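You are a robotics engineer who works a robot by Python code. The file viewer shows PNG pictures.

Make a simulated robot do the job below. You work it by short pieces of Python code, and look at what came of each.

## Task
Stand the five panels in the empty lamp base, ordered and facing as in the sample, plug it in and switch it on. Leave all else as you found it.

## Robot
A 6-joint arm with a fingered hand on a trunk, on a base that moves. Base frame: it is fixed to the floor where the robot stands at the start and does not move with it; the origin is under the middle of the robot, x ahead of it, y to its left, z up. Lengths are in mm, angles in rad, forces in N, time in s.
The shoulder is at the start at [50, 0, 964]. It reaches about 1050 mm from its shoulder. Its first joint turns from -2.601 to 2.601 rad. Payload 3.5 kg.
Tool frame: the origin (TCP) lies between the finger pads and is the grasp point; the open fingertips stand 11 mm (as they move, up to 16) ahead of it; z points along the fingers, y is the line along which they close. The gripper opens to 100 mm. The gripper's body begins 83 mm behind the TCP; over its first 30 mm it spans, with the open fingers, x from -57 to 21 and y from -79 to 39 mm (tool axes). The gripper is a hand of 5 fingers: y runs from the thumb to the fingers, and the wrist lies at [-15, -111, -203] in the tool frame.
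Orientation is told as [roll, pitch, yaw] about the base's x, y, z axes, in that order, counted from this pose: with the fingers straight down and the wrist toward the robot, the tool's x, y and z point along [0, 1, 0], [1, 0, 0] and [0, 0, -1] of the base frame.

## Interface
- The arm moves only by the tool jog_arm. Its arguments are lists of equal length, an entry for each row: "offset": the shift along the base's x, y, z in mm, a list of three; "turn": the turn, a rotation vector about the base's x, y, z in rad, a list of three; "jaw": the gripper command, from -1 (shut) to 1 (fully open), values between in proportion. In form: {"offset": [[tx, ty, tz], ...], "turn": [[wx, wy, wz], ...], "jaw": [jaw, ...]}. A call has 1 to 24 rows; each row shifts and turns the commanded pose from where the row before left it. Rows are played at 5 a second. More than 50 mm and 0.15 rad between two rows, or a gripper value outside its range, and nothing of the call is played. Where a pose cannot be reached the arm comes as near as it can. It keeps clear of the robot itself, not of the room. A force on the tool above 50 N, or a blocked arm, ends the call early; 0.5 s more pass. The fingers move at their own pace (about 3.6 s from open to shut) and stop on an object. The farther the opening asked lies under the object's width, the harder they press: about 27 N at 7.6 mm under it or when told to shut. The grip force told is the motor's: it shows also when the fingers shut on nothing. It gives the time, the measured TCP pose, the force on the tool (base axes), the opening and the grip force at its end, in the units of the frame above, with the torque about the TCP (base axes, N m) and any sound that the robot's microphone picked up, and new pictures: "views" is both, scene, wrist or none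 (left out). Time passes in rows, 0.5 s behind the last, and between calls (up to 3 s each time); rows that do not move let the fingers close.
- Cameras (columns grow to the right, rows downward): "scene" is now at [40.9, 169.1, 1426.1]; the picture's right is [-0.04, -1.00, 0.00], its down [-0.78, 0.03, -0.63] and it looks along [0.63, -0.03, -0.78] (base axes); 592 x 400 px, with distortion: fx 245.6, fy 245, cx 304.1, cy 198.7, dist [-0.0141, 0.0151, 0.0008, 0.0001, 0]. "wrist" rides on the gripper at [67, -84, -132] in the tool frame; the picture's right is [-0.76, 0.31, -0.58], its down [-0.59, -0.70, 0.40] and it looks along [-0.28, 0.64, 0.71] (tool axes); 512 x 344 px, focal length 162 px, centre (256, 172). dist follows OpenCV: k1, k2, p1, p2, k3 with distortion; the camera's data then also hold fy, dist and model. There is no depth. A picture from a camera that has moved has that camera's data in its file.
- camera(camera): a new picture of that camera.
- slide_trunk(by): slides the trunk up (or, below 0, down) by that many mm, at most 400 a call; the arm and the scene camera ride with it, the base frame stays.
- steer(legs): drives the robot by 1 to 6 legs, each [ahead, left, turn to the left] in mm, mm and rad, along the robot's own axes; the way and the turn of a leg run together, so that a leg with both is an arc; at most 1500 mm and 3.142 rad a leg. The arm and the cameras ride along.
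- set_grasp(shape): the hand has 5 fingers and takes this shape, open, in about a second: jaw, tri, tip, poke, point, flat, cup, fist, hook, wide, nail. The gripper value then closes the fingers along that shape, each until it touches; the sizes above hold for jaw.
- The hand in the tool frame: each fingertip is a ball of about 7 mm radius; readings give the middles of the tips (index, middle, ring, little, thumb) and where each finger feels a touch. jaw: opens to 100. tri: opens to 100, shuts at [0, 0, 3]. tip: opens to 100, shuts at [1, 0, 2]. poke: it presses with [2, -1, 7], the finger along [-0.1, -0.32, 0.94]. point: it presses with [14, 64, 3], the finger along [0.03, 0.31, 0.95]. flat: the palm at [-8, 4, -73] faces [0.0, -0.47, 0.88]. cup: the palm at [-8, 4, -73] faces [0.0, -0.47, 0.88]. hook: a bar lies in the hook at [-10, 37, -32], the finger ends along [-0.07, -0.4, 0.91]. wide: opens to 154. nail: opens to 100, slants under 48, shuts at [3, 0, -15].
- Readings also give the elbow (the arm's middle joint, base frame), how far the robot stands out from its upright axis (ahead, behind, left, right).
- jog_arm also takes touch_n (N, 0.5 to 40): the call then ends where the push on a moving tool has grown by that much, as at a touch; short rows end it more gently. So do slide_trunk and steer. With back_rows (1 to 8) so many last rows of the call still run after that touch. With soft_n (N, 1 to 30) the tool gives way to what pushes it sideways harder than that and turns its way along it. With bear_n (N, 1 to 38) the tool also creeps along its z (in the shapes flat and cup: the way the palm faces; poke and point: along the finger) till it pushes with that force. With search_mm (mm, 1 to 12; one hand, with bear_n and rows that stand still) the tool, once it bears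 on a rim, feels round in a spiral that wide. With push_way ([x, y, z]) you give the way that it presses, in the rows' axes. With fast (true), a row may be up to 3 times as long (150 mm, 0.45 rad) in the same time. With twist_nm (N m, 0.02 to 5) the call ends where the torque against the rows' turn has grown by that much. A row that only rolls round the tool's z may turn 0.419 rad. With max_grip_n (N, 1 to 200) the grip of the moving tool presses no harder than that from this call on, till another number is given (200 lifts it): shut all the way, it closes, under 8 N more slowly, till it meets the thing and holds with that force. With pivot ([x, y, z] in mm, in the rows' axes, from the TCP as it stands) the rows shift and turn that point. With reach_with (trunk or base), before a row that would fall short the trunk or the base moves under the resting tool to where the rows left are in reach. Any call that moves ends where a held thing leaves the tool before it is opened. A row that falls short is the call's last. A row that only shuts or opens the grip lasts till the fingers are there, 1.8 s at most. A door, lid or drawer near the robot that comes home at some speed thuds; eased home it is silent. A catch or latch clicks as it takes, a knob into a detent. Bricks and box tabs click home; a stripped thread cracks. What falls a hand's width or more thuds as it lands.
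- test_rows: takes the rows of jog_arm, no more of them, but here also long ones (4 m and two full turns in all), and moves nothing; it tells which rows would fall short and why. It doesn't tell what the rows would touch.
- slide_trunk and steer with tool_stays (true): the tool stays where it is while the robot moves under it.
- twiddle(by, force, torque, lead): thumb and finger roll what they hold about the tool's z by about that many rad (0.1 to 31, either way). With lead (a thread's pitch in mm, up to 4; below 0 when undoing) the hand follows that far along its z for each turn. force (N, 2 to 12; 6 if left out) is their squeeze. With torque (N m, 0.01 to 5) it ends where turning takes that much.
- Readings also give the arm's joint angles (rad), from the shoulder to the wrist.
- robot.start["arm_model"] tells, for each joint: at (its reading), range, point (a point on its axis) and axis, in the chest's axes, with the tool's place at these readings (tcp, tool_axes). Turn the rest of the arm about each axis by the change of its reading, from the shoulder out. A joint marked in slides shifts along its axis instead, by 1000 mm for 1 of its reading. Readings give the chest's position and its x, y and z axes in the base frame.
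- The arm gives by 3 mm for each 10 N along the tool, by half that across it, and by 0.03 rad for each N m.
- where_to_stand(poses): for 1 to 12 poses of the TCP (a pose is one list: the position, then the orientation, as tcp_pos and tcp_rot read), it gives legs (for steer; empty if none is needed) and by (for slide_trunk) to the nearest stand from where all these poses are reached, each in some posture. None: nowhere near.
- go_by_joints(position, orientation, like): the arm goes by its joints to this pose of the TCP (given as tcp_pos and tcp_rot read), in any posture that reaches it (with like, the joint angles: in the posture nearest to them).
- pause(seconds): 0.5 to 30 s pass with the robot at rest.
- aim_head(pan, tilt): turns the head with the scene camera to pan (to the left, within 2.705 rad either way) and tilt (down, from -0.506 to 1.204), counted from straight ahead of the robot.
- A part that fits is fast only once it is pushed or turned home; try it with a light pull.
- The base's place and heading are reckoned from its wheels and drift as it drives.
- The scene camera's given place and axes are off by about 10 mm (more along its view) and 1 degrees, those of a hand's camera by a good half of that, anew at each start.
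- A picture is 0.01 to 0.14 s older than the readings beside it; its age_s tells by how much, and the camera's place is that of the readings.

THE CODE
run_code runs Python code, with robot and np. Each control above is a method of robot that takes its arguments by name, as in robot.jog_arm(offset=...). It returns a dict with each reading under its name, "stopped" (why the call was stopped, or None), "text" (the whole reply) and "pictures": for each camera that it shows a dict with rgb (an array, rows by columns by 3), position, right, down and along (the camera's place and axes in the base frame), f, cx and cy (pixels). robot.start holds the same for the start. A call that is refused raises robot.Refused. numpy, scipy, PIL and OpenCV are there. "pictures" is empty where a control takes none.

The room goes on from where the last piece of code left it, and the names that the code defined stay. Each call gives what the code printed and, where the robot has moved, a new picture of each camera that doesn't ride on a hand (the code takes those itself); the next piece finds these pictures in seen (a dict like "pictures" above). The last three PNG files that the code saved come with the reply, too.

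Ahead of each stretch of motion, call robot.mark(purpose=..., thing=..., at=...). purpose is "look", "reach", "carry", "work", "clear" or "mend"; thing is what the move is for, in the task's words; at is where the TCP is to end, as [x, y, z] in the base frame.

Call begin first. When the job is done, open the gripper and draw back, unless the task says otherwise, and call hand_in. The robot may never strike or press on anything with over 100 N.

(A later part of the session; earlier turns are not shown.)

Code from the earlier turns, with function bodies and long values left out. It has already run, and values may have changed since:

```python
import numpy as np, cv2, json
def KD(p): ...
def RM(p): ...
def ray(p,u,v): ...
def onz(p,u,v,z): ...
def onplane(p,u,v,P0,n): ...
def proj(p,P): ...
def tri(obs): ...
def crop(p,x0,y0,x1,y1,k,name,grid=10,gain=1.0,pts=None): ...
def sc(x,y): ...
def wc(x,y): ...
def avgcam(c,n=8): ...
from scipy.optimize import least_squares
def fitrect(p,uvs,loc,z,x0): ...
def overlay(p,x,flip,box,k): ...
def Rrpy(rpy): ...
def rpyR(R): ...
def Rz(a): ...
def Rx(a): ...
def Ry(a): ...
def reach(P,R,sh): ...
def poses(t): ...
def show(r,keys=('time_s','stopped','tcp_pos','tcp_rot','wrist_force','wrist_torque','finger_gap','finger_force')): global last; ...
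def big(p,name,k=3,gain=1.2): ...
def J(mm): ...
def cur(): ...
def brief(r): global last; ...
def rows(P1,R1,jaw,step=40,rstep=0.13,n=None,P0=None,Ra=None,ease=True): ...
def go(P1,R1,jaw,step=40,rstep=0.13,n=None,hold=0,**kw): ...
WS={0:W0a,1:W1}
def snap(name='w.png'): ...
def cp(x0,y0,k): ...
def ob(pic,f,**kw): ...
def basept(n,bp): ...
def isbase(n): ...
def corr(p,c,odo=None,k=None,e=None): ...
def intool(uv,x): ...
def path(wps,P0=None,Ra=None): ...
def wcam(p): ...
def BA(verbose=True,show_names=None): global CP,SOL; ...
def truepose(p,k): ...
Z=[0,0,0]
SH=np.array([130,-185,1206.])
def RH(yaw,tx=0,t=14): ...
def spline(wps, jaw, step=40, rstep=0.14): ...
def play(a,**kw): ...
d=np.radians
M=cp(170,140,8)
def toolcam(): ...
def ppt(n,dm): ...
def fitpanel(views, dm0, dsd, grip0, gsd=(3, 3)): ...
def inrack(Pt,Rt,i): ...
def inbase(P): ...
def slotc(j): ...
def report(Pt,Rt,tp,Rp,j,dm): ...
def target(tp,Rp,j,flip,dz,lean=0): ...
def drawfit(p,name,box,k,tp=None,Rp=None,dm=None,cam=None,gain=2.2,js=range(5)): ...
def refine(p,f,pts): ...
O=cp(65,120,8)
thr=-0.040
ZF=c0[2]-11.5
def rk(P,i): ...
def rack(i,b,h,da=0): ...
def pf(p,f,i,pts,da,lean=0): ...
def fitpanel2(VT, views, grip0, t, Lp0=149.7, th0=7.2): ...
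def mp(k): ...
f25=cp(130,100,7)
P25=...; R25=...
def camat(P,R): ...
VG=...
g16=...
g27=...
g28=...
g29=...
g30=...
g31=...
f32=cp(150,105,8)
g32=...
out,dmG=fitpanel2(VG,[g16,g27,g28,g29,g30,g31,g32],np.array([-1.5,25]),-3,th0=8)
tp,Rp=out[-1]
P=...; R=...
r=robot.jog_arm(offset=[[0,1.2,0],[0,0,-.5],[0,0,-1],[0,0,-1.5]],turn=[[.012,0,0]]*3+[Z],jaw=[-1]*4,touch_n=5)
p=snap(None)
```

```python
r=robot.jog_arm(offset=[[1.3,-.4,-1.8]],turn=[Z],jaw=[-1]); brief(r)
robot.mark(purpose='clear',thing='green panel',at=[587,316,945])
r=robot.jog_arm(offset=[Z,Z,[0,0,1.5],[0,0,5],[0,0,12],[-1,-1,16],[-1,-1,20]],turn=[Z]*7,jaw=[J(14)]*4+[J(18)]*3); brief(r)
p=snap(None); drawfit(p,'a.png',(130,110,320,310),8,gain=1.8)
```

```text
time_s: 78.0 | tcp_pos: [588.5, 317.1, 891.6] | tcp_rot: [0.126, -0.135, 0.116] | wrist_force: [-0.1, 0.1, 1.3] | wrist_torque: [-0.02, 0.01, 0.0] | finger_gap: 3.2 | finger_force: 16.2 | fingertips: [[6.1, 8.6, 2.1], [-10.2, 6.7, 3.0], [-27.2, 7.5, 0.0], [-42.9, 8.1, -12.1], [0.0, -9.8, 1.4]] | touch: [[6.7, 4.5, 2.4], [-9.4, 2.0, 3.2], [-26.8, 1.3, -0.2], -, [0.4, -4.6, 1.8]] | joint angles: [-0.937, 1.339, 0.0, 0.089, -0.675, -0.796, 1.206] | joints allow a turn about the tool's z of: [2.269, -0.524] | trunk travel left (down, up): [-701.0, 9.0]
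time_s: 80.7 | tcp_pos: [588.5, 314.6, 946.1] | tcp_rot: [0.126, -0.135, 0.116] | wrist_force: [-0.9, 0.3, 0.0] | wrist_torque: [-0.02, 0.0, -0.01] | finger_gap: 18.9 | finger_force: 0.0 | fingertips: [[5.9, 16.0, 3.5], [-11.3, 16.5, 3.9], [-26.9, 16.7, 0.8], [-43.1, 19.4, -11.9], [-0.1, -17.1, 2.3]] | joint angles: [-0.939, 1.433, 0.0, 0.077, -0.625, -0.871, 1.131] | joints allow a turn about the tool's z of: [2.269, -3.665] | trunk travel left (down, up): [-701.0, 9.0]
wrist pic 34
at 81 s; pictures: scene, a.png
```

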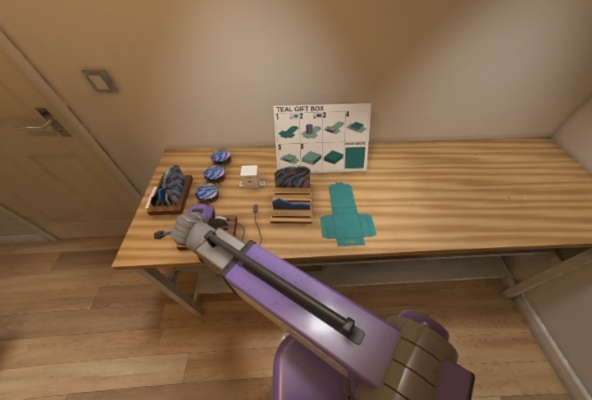

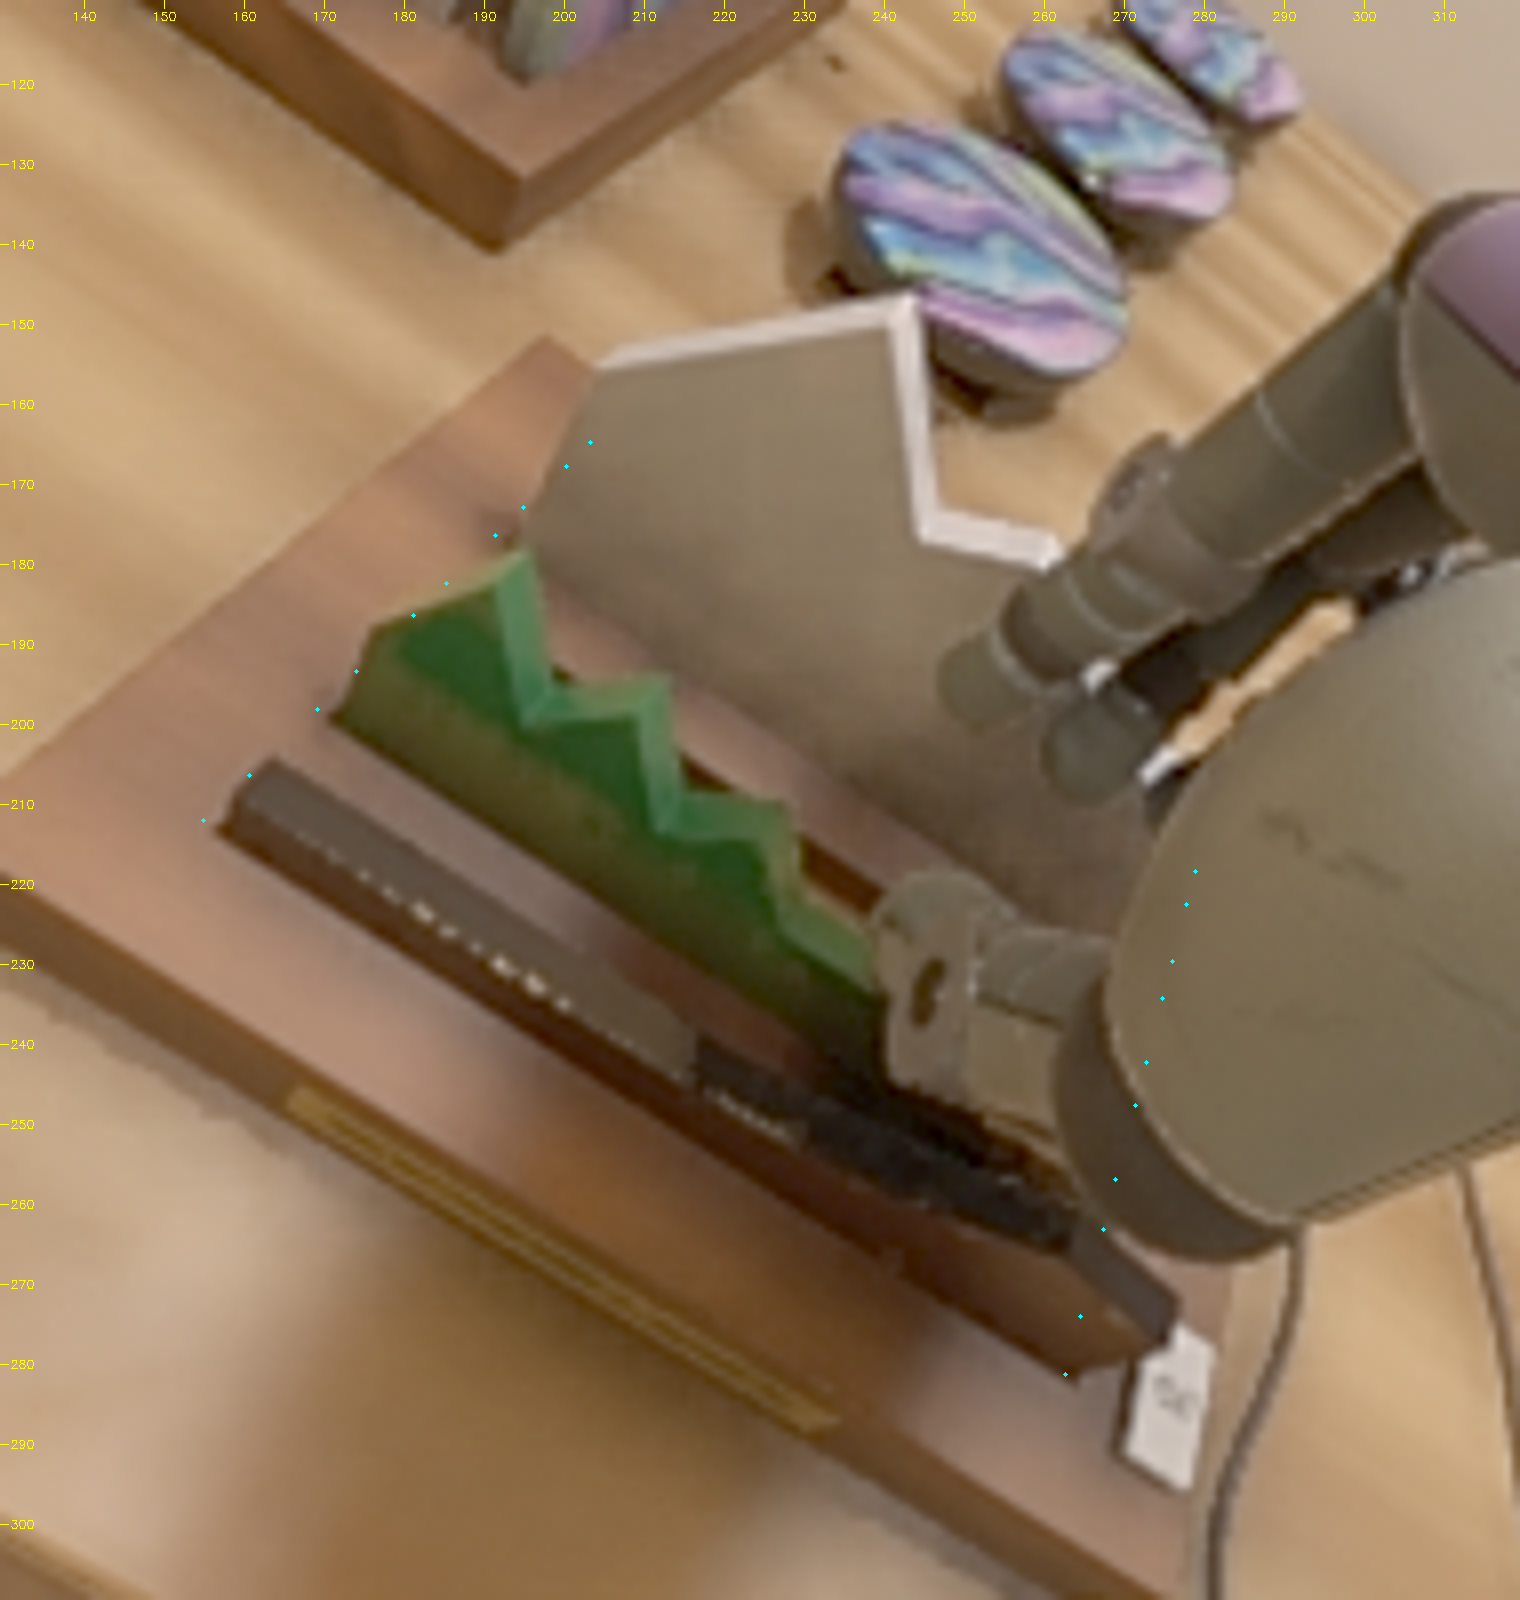

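```python
VG=dict(Nb=(74.7,0),Fb=(-74.7,0),Nt=(74.7,39.3),Ft=(-74.7,29.3),p1=(61.8,65.1),v1=(49.9,40.8),p2=(37.7,59.2),v2=(25.7,36.6),p3=(13.7,51),v3=(1.8,34.2))
VW=dict(Nb=(74.7,0),Fb=(-74.7,0),Nt=(74.7,49),Ft=(-74.7,61),p1=(52,65.1),v1=(30,57.9),p2=(-3.7,83.2),v2=(-19.3,73.5),p3=(-40.8,102.4))
VD=dict(Nt=(74.7,37.3),Ft=(-74.7,23.2))
def standing(cam,f,VT,j,flip,pts):
    # names: vertex + 'r' (face toward the robot) or 'b' (back face)
    def X(x,k):
        u,h=VT[k[:-1]]; q=np.array([-3.9 if k[-1]=='r' else 3.9,u*(-1 if flip else 1),h-5.5])
        return slotc(j)+Rz(SOL['base'][2])@(x[:3]+[0,0,5.5]+Rx(x[3])@Ry(x[4])@q)
    def g(x): return np.r_[(proj(cam,[X(x,k) for k in pts])-[f(*q) for q in pts.values()]).ravel()/.45,x[0]/.5,x[1]/.6,(x[2]+11)/10,x[3]/.1,x[4]/.2]
    r=least_squares(g,np.array([0,0,-11,0,0.]),x_scale='jac'); sd=np.sqrt(np.diag(np.linalg.inv(r.jac.T@r.jac)))
    print('slot',j+1,'depth %.1f+-%.1f roll %.1f+-%.1f lean %.1f+-%.1f rms %.2f'%(-r.x[2],sd[2],*np.degrees([r.x[3],sd[3],r.x[4],sd[4]]),r.fun.std()))
f34=cp(130,110,8)
P,R=refine(WS[34],f34,dict(s1Lf=(325,719),s0Lf=(212,832),s0Rf=(1077,1386),btnFL=(1124,1453),btnBR=(1219,1349),btnFR=(1190,1494),b_BL=(548,334)))
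cw=camat(P,R)
standing(cw,f34,VG,1,0,dict(Ntr=(368,630),p1r=(494,586),p1b=(532,548),v1r=(516,730),p2r=(636,713),p2b=(672,674),v2r=(650,837),p3r=(760,840),p3b=(793,803)))
standing(cw,f34,VW,3,1,dict(Ftr=(590,370),p3r=(886,322),p3b=(918,292),v2r=(916,543),p2r=(1040,568)))
robot.mark(purpose='reach',thing='blue panel',at=rack(1,51,70).tolist())
pg=rack(1,51,100,-2)
a,Q=spline([[600,250,972,.03,-.06,.06],[660,160,978,-.08,-.02,0],[*pg,-d(7),0,thr]],J(32),step=45)
play(a)
p=snap(None); crop(p,170,140,340,310,8,'a.png',gain=1.5); print(rk(cur()[0],1))
```

```text
refine [ 0.81   1.52  -1.338  0.003 -0.001  0.   ] rms px 0.25
slot 2 depth 12.6+-1.1 roll 0.1+-0.5 lean 0.7+-0.9 rms 0.69
slot 4 depth 9.3+-1.4 roll -0.3+-0.4 lean -1.8+-1.1 rms 1.03
rows 8 L 535.0 557.0 bend 61.8
time_s: 82.8 | tcp_pos: [711.2, 53.6, 945.9] | tcp_rot: [-0.122, 0.001, -0.041] | wrist_force: [0.0, 0.2, -0.3] | wrist_torque: [-0.02, 0.05, -0.03] | finger_gap: 32.0 | finger_force: 0.1 | fingertips: [[6.5, 23.4, 4.0], [-11.3, 23.3, 4.1], [-26.6, 23.8, 0.5], [-41.7, 26.3, -11.9], [-0.7, -24.3, 3.3]] | joint angles: [-0.494, 1.471, 0.0, 0.058, -0.483, -0.993, 0.665] | joints allow a turn about the tool's z of: [1.745, -2.793] | trunk travel left (down, up): [-701.0, 9.0]
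wrist pic 35
[-3.3, 50.5, 97.1]
at 83 s; pictures: scene, a.png
```

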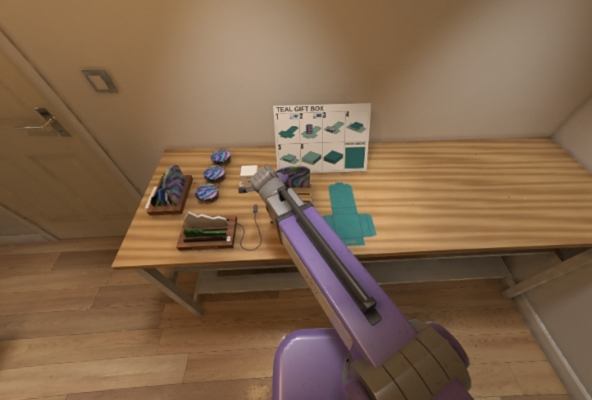

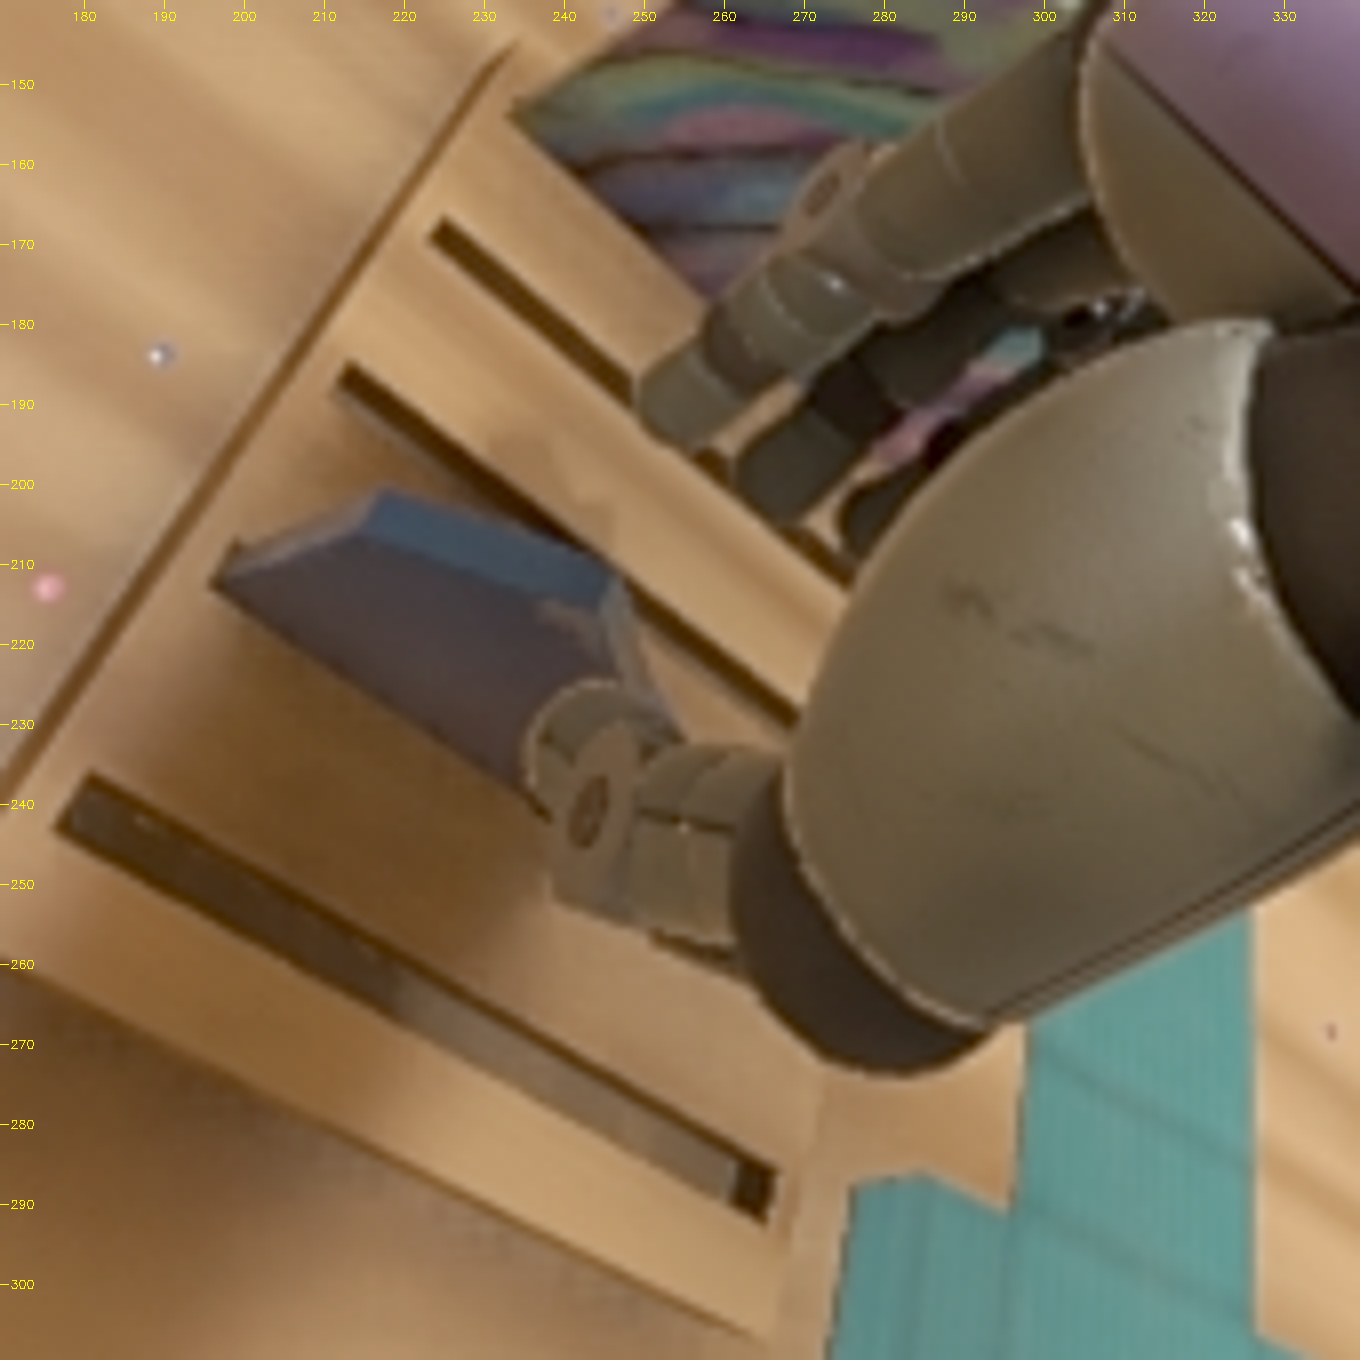

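```python
P35,R35=refine(WS[35],M,dict(darkLb=(50,827),blueLb=(205,584),greenLb=(327,392),whiteLb=(424,240),skyLb=(504,121),pink=(47,587),vio=(160,354),rackBL=(522,40)))
w35=camat(P35,R35); print(rk(P35,1))
pk=[rk(onz(w35,*M(*q),ZF+h),1) for q,h in [((353,535),59),((382,487),59),((598,610),81.5),((622,566),81.5)]]; print(pk)
da=float(np.mean([q[0] for q in pk]))
Rb_=RH(thr,0,7)
r=robot.jog_arm(**rows(rack(1,51,69.5,da),Rb_,J(24),n=4,P0=P35,Ra=R35)); brief(r); print(rk(cur()[0],1))
p=snap(None); crop(p,170,140,340,310,8,'a.png',gain=1.5)
```

```text
refine [ 0.384  0.563  1.491  0.001 -0.003  0.005] rms px 0.3
[-3.0, 51.0, 98.6]
[[-5.2, 74.8, 59.0], [2.9, 74.6, 59.0], [-4.4, 48.2, 81.5], [3.0, 47.2, 81.5]]
time_s: 84.1 | tcp_pos: [714.7, 54.0, 919.9] | tcp_rot: [-0.125, 0.0, -0.052] | wrist_force: [0.9, -0.1, 0.3] | wrist_torque: [0.02, -0.02, 0.0] | finger_gap: 24.2 | finger_force: 0.1 | fingertips: [[5.8, 19.1, 4.4], [-11.4, 19.0, 4.0], [-27.1, 19.8, 1.4], [-42.8, 22.0, -12.1], [0.4, -20.0, 2.5]] | joint angles: [-0.496, 1.419, 0.0, 0.065, -0.508, -0.955, 0.703] | joints allow a turn about the tool's z of: [1.745, -2.793] | trunk travel left (down, up): [-701.0, 9.0]
[0.2, 51.0, 71.1]
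wrist pic 36
at 84 s; pictures: scene, a.png
```

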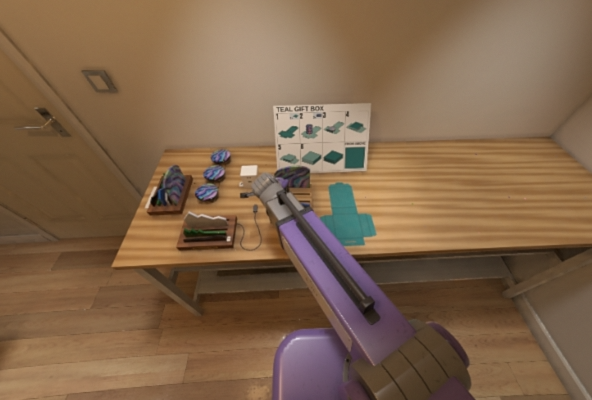

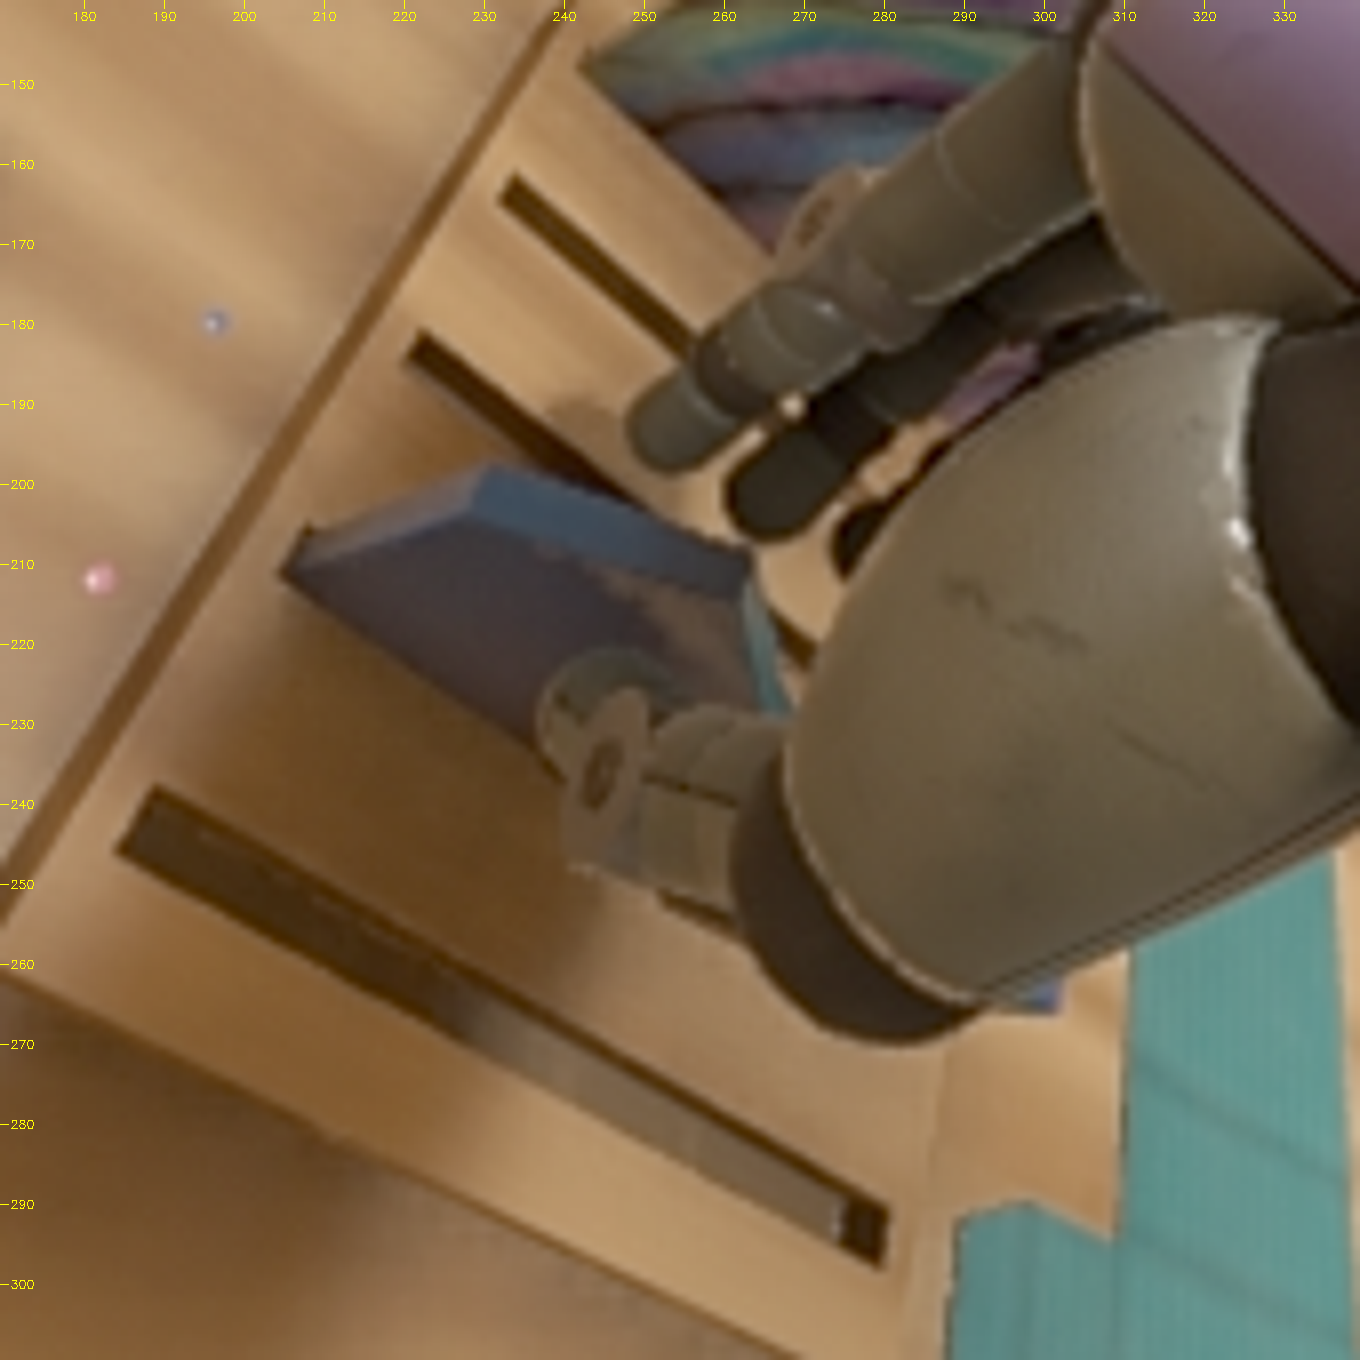

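```python
P36,R36=refine(WS[36],M,dict(darkLb=(111,853),blueLb=(275,574),greenLb=(398,360),whiteLb=(494,200),skyLb=(574,69),pink=(100,579),vio=(216,322)))
k=rk(P36,1); print(k)
for n,q in dict(index=[5.8,10,2.8],middle=[-11,9,4],thumb=[0,-9,2.3]).items(): print(n,rk(P36+R36@q,1))
dz=float(np.clip(69.8-k[2],-3,1)); db=float(np.clip(50.8-k[1],-2,2))
r=robot.jog_arm(offset=[[-1,db,dz],Z,Z,Z,Z,Z],turn=[[0,0,.008]]+[Z]*5,jaw=[-1]*6,max_grip_n=20); brief(r); print(rk(cur()[0],1))
p=snap(None); crop(p,170,140,340,310,8,'a.png',gain=1.5)
```

```text
refine [ 0.186  0.546 -0.228  0.001  0.     0.002] rms px 0.24
[0.3, 51.6, 70.9]
index [10.4, 56.9, 67.4]
middle [9.2, 40.1, 68.3]
thumb [-8.7, 51.4, 68.6]
time_s: 86.6 | tcp_pos: [713.2, 53.5, 918.5] | tcp_rot: [-0.128, 0.001, -0.041] | wrist_force: [-0.1, -0.9, 0.0] | mean force: [0.37, -0.16, 0.04] | wrist_torque: [0.0, -0.07, 0.09] | finger_gap: 6.7 | finger_force: 20.1 | fingertips: [[6.6, 10.2, 2.9], [-11.5, 10.9, 5.8], [-27.0, 6.3, -0.2], [-42.9, 8.2, -11.6], [0.0, -6.8, 1.5]] | touch: [[6.2, 5.8, 2.7], [-12.5, 6.3, 4.0], -, -, [0.1, -2.2, 1.4]] | joint angles: [-0.496, 1.415, 0.0, 0.063, -0.504, -0.946, 0.693] | joints allow a turn about the tool's z of: [1.92, -2.793] | trunk travel left (down, up): [-701.0, 9.0]
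[-1.3, 50.4, 69.7]
wrist pic 37
at 87 s; pictures: scene, a.png
```

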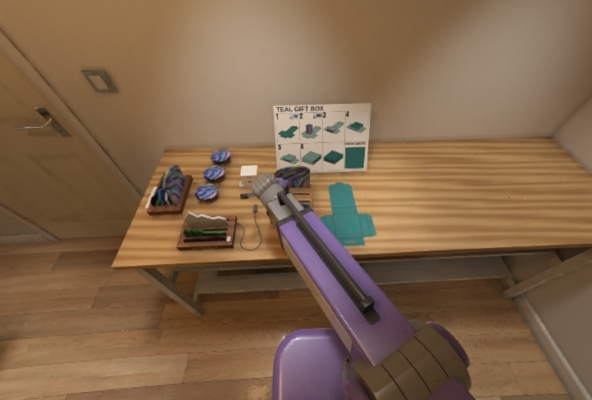

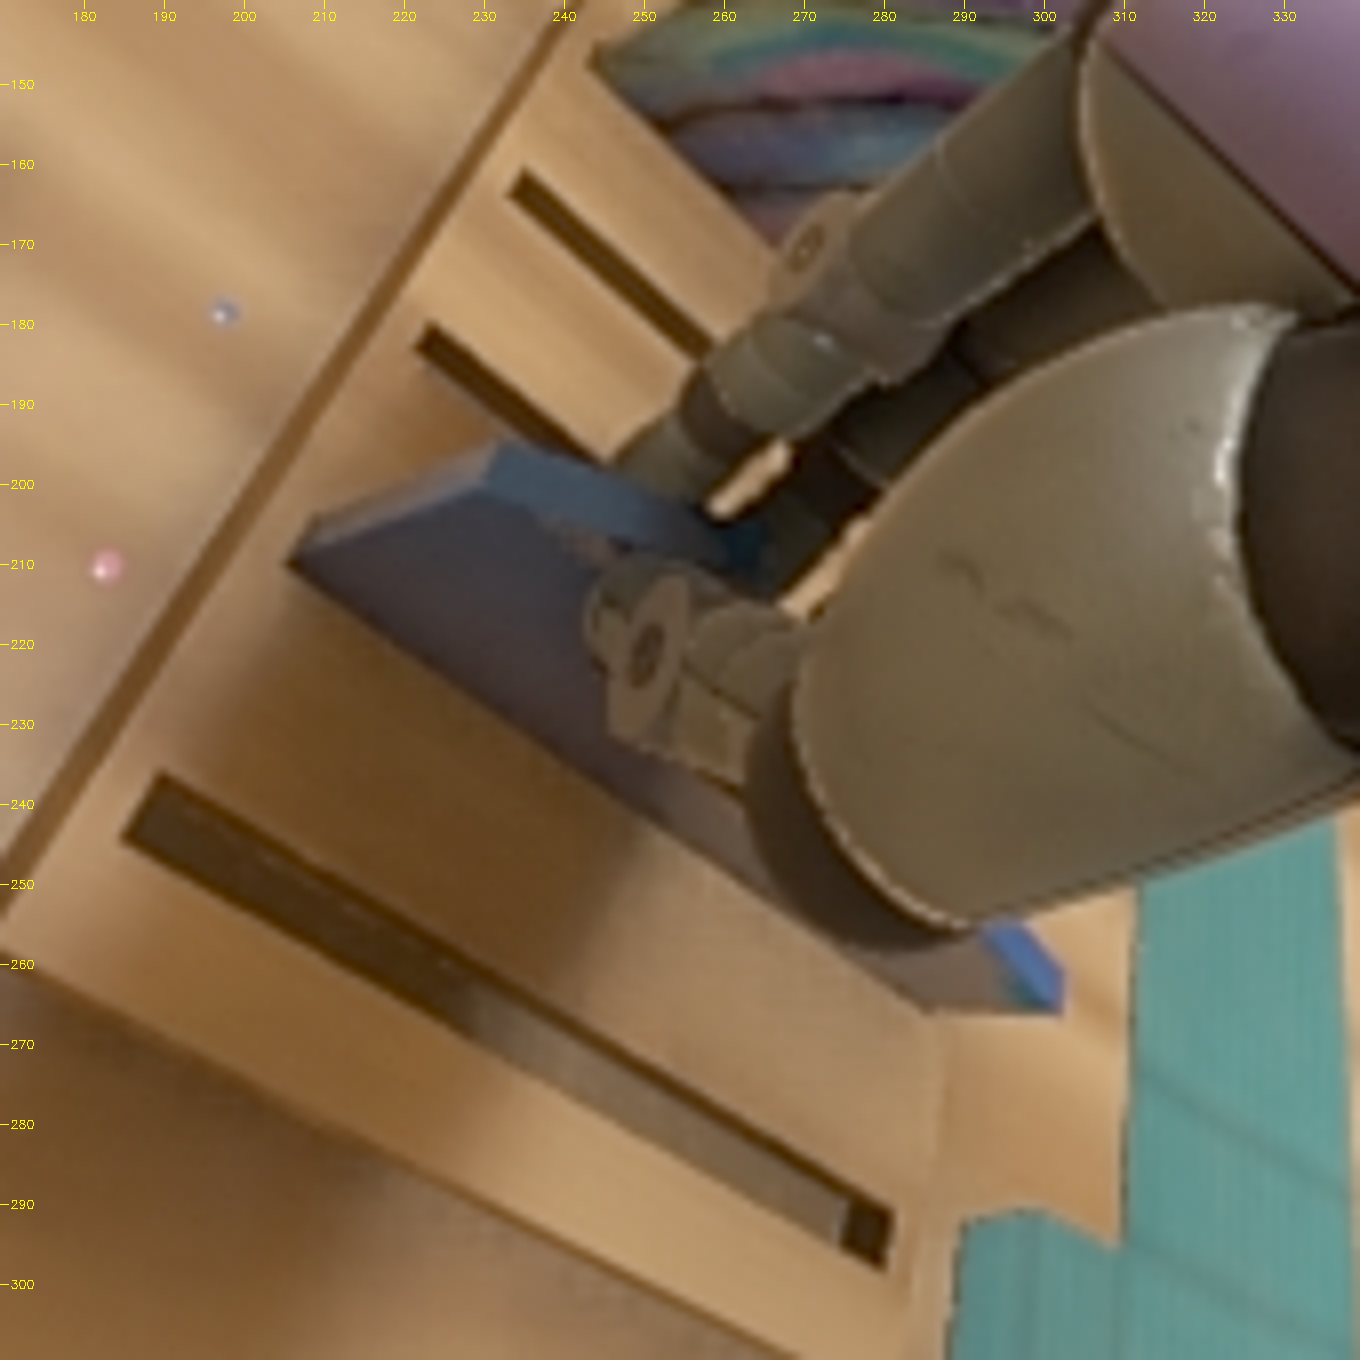

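```python
robot.mark(purpose='carry',thing='blue panel',at=[616,269,931])
r=robot.jog_arm(offset=[[0,0,4],[0,0,6],[0,0,8],[0,0,14],[-2,4,22]],turn=[[-.006,0,0]]*3+[[-.02,0,0]]*2,jaw=[-1]*5,touch_n=8); brief(r)
p=snap(None); crop(p,170,140,340,310,8,'a.png',gain=1.5)
```

```text
time_s: 89.3 | tcp_pos: [709.9, 58.8, 971.7] | tcp_rot: [-0.183, -0.001, -0.038] | wrist_force: [1.0, 1.0, -0.7] | wrist_torque: [0.02, -0.01, 0.0] | finger_gap: 6.2 | finger_force: 19.7 | fingertips: [[4.8, 11.3, 2.7], [-10.1, 7.6, 4.2], [-27.0, 6.3, -0.2], [-42.9, 8.2, -11.6], [2.6, -7.4, 2.4]] | touch: [[6.6, 7.2, 2.2], [-8.0, 2.9, 3.3], -, -, [0.8, -3.2, 1.4]] | joint angles: [-0.522, 1.515, 0.0, 0.063, -0.527, -1.073, 0.648] | joints allow a turn about the tool's z of: [1.571, -1.92] | trunk travel left (down, up): [-701.0, 9.0]
wrist pic 38
at 89 s; pictures: scene, a.png
```

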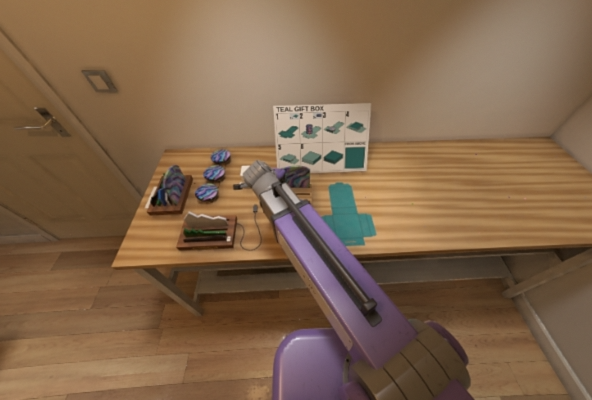

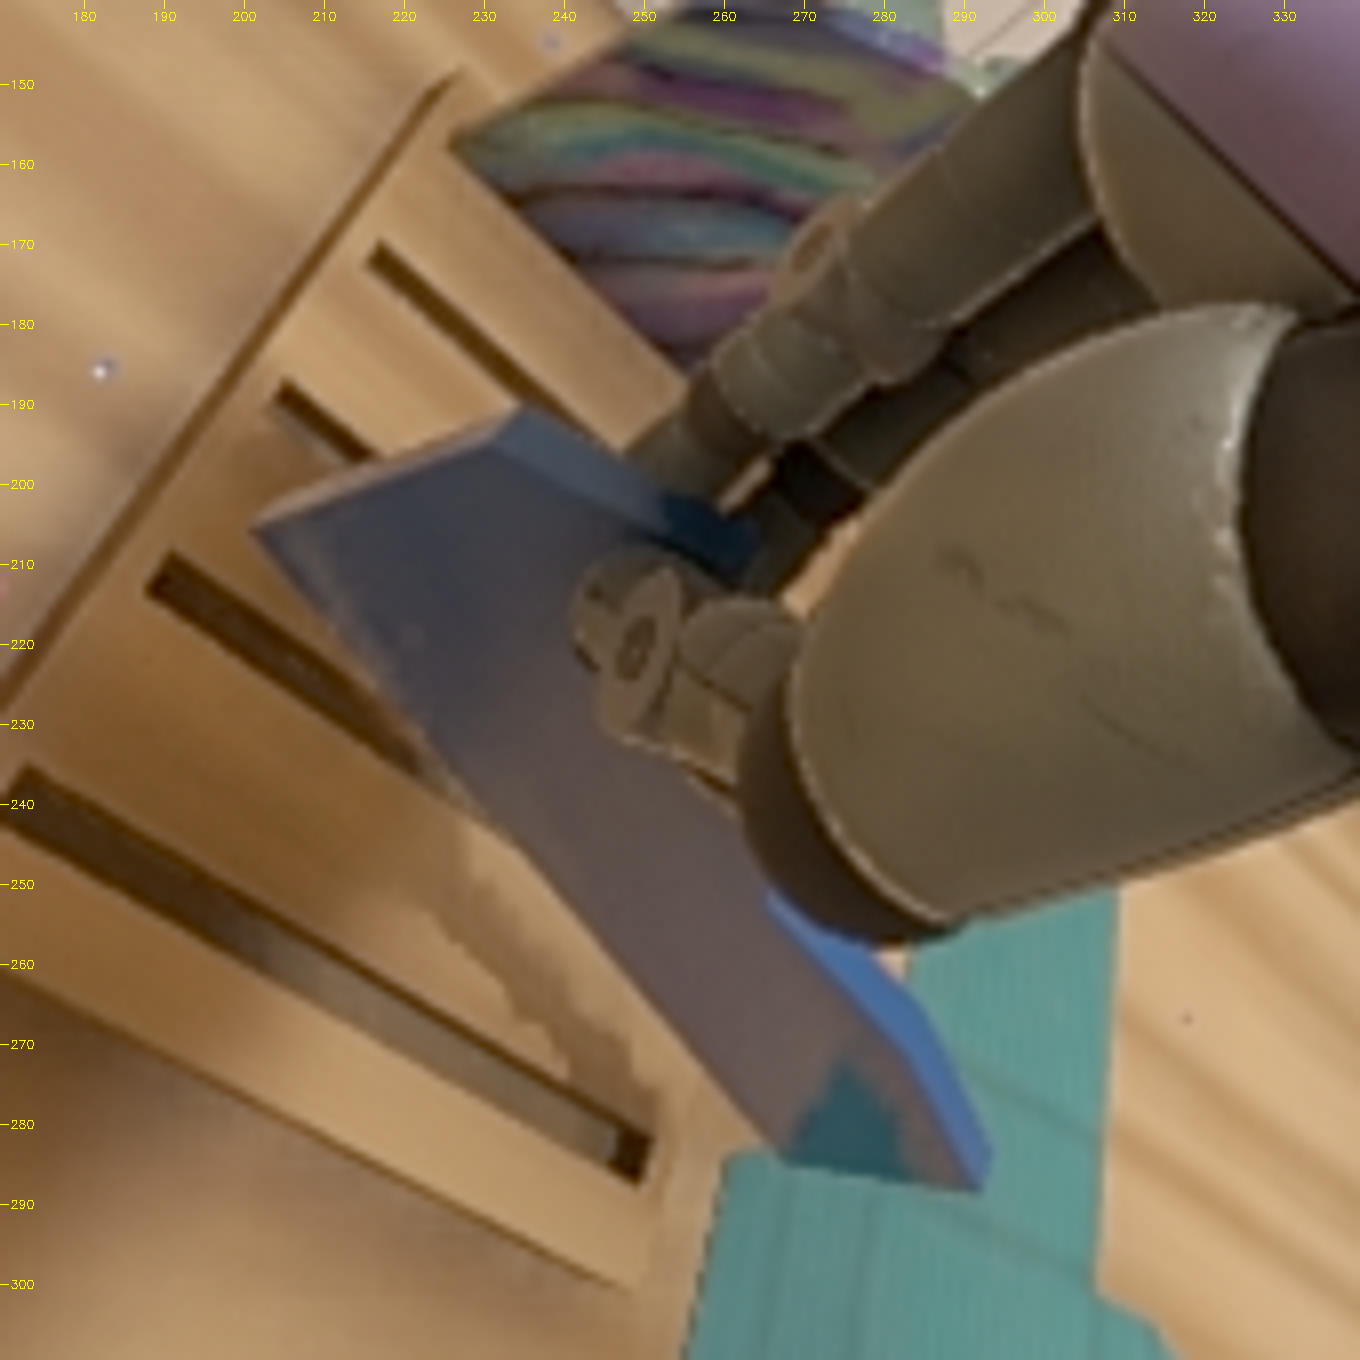

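```python
VB=dict(Nb=(74.7,0),Fb=(-74.7,0),Nt=(74.7,59),Ft=(-74.7,41.5),p1=(48.2,81.5),m1=(20.5,60),v1=(-6,45),p2=(-39,49.5))
b16_=dict(f=O,rack=(*truepose(WS[16],'w16'),1),pts=dict(Ntt=(300,921),p1t=(718,1023),v1t=(950,1286),p2t=(1165,1376),Ftt=(1291,1459),Ntf=(367,843),p1f=(770,932),v1f=(982,1215),p2f=(1181,1309),Ftf=(1304,1396)))
b25=dict(f=f25,rack=(P25,R25,1),pts=dict(Ntt=(162,762),Ntf=(203,709),p1t=(424,817),p1f=(461,757),Ftt=(1035,1296),Ftf=(1044,1242)))
b37=dict(f=M,y=1.9,rack=(*mp(37),1),pts=dict(Ntt=(480,492),Ntf=(503,438),Ftt=(1062,1015),Ftf=(1067,972)))
b38=dict(f=M,y=1.2,pts=dict(Nbt=(245,529),Ntt=(490,450),Ntf=(527,402),p1f=(763,525),Ftt=(985,1195),Ftf=(995,1154),Fbt=(785,1164),p2f=(917,999),Nbt_Fbt=(600,935)))
out,dmB=fitpanel2(VB,[b16_,b25,b37,b38],np.array([51,67]),7,th0=7.9)
tp,Rp=out[-1]
Pg,Rg=target(tp,Rp,2,1,4,lean=0); print(Pg,rpyR(Rg),reach(Pg,Rg,SH))
```

```text
L,th,grip [149.703   7.666  50.979  67.009] V [ 74.7  -0.  -74.7   0.   74.7  59.7 -74.7  40.7  48.5  81.5  20.5  60.   -6.4  46.2 -39.1  49. ] rms 0.72 [((3, 'Ntt'), np.float64(-2.7)), ((3, 'Ftf'), np.float64(-2.3))]
 t [ 33.416 -76.233 101.322] rot deg [13.691  9.946 -1.466] sd [0.33 0.56 0.82] [0.59 0.23 0.22]
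 t [ -3.359 -40.094  78.331] rot deg [ 6.074 -9.618  0.748] sd [0.35 0.64 0.75] [0.7  0.25 0.19]
 t [-42.227   0.826  75.138] rot deg [-0.037  0.282  0.431] sd [0.48 0.99 0.73] [1.14 0.23 0.29]
 t [-36.022 -12.105  77.104] rot deg [ 1.565  2.852 13.923] sd [0.47 0.42 0.77] [0.49 0.3  0.26]
[616.934 270.362 944.99 ] [-0.175 -0.021 -2.88 ] (np.float64(764.6958782125557), np.float64(2.0418902325767996))
at 89 s; pictures: none, as the robot has not moved
```

```python
t3=d(18)
a,Q=spline([[688,125,1012,-d(15),0,d(14)],[650,205,1037,-t3,0,d(58)],[605,245,1043,-t3,.02,d(118)],[566,255,1022,-t3,.03,d(170)]],-1,step=40,rstep=.14)
rr=np.array([reach(q[:3],Rrpy(q[3:]),SH) for q in Q]); assert rr[:,0].min()>490 and rr[:,1].max()<1.98
play(a)
p=snap(); drawfit(p,'a.png',(130,150,330,344),7,gain=1.6)
```

```text
rows 23 L 530.0 650.0 bend 104.7
time_s: 94.2 | tcp_pos: [566.3, 255.4, 1022.2] | tcp_rot: [-0.315, 0.03, 2.963] | wrist_force: [-0.5, -0.6, -0.2] | wrist_torque: [-0.05, 0.02, -0.04] | finger_gap: 6.1 | finger_force: 18.9 | fingertips: [[6.1, 10.6, 2.7], [-7.5, 7.4, 4.8], [-27.0, 6.3, -0.2], [-42.9, 8.2, -11.6], [2.3, -8.1, 2.3]] | touch: [[6.2, 6.0, 3.1], [-7.6, 2.5, 3.8], -, -, [1.1, -4.2, 1.6]] | joint angles: [-0.613, 1.599, 0.0, 0.169, 0.651, -1.826, -2.367] | joints allow a turn about the tool's z of: [1.745, -0.698] | trunk travel left (down, up): [-701.0, 9.0]
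wrist pic 39
at 94 s; pictures: scene, w.png, a.png
```

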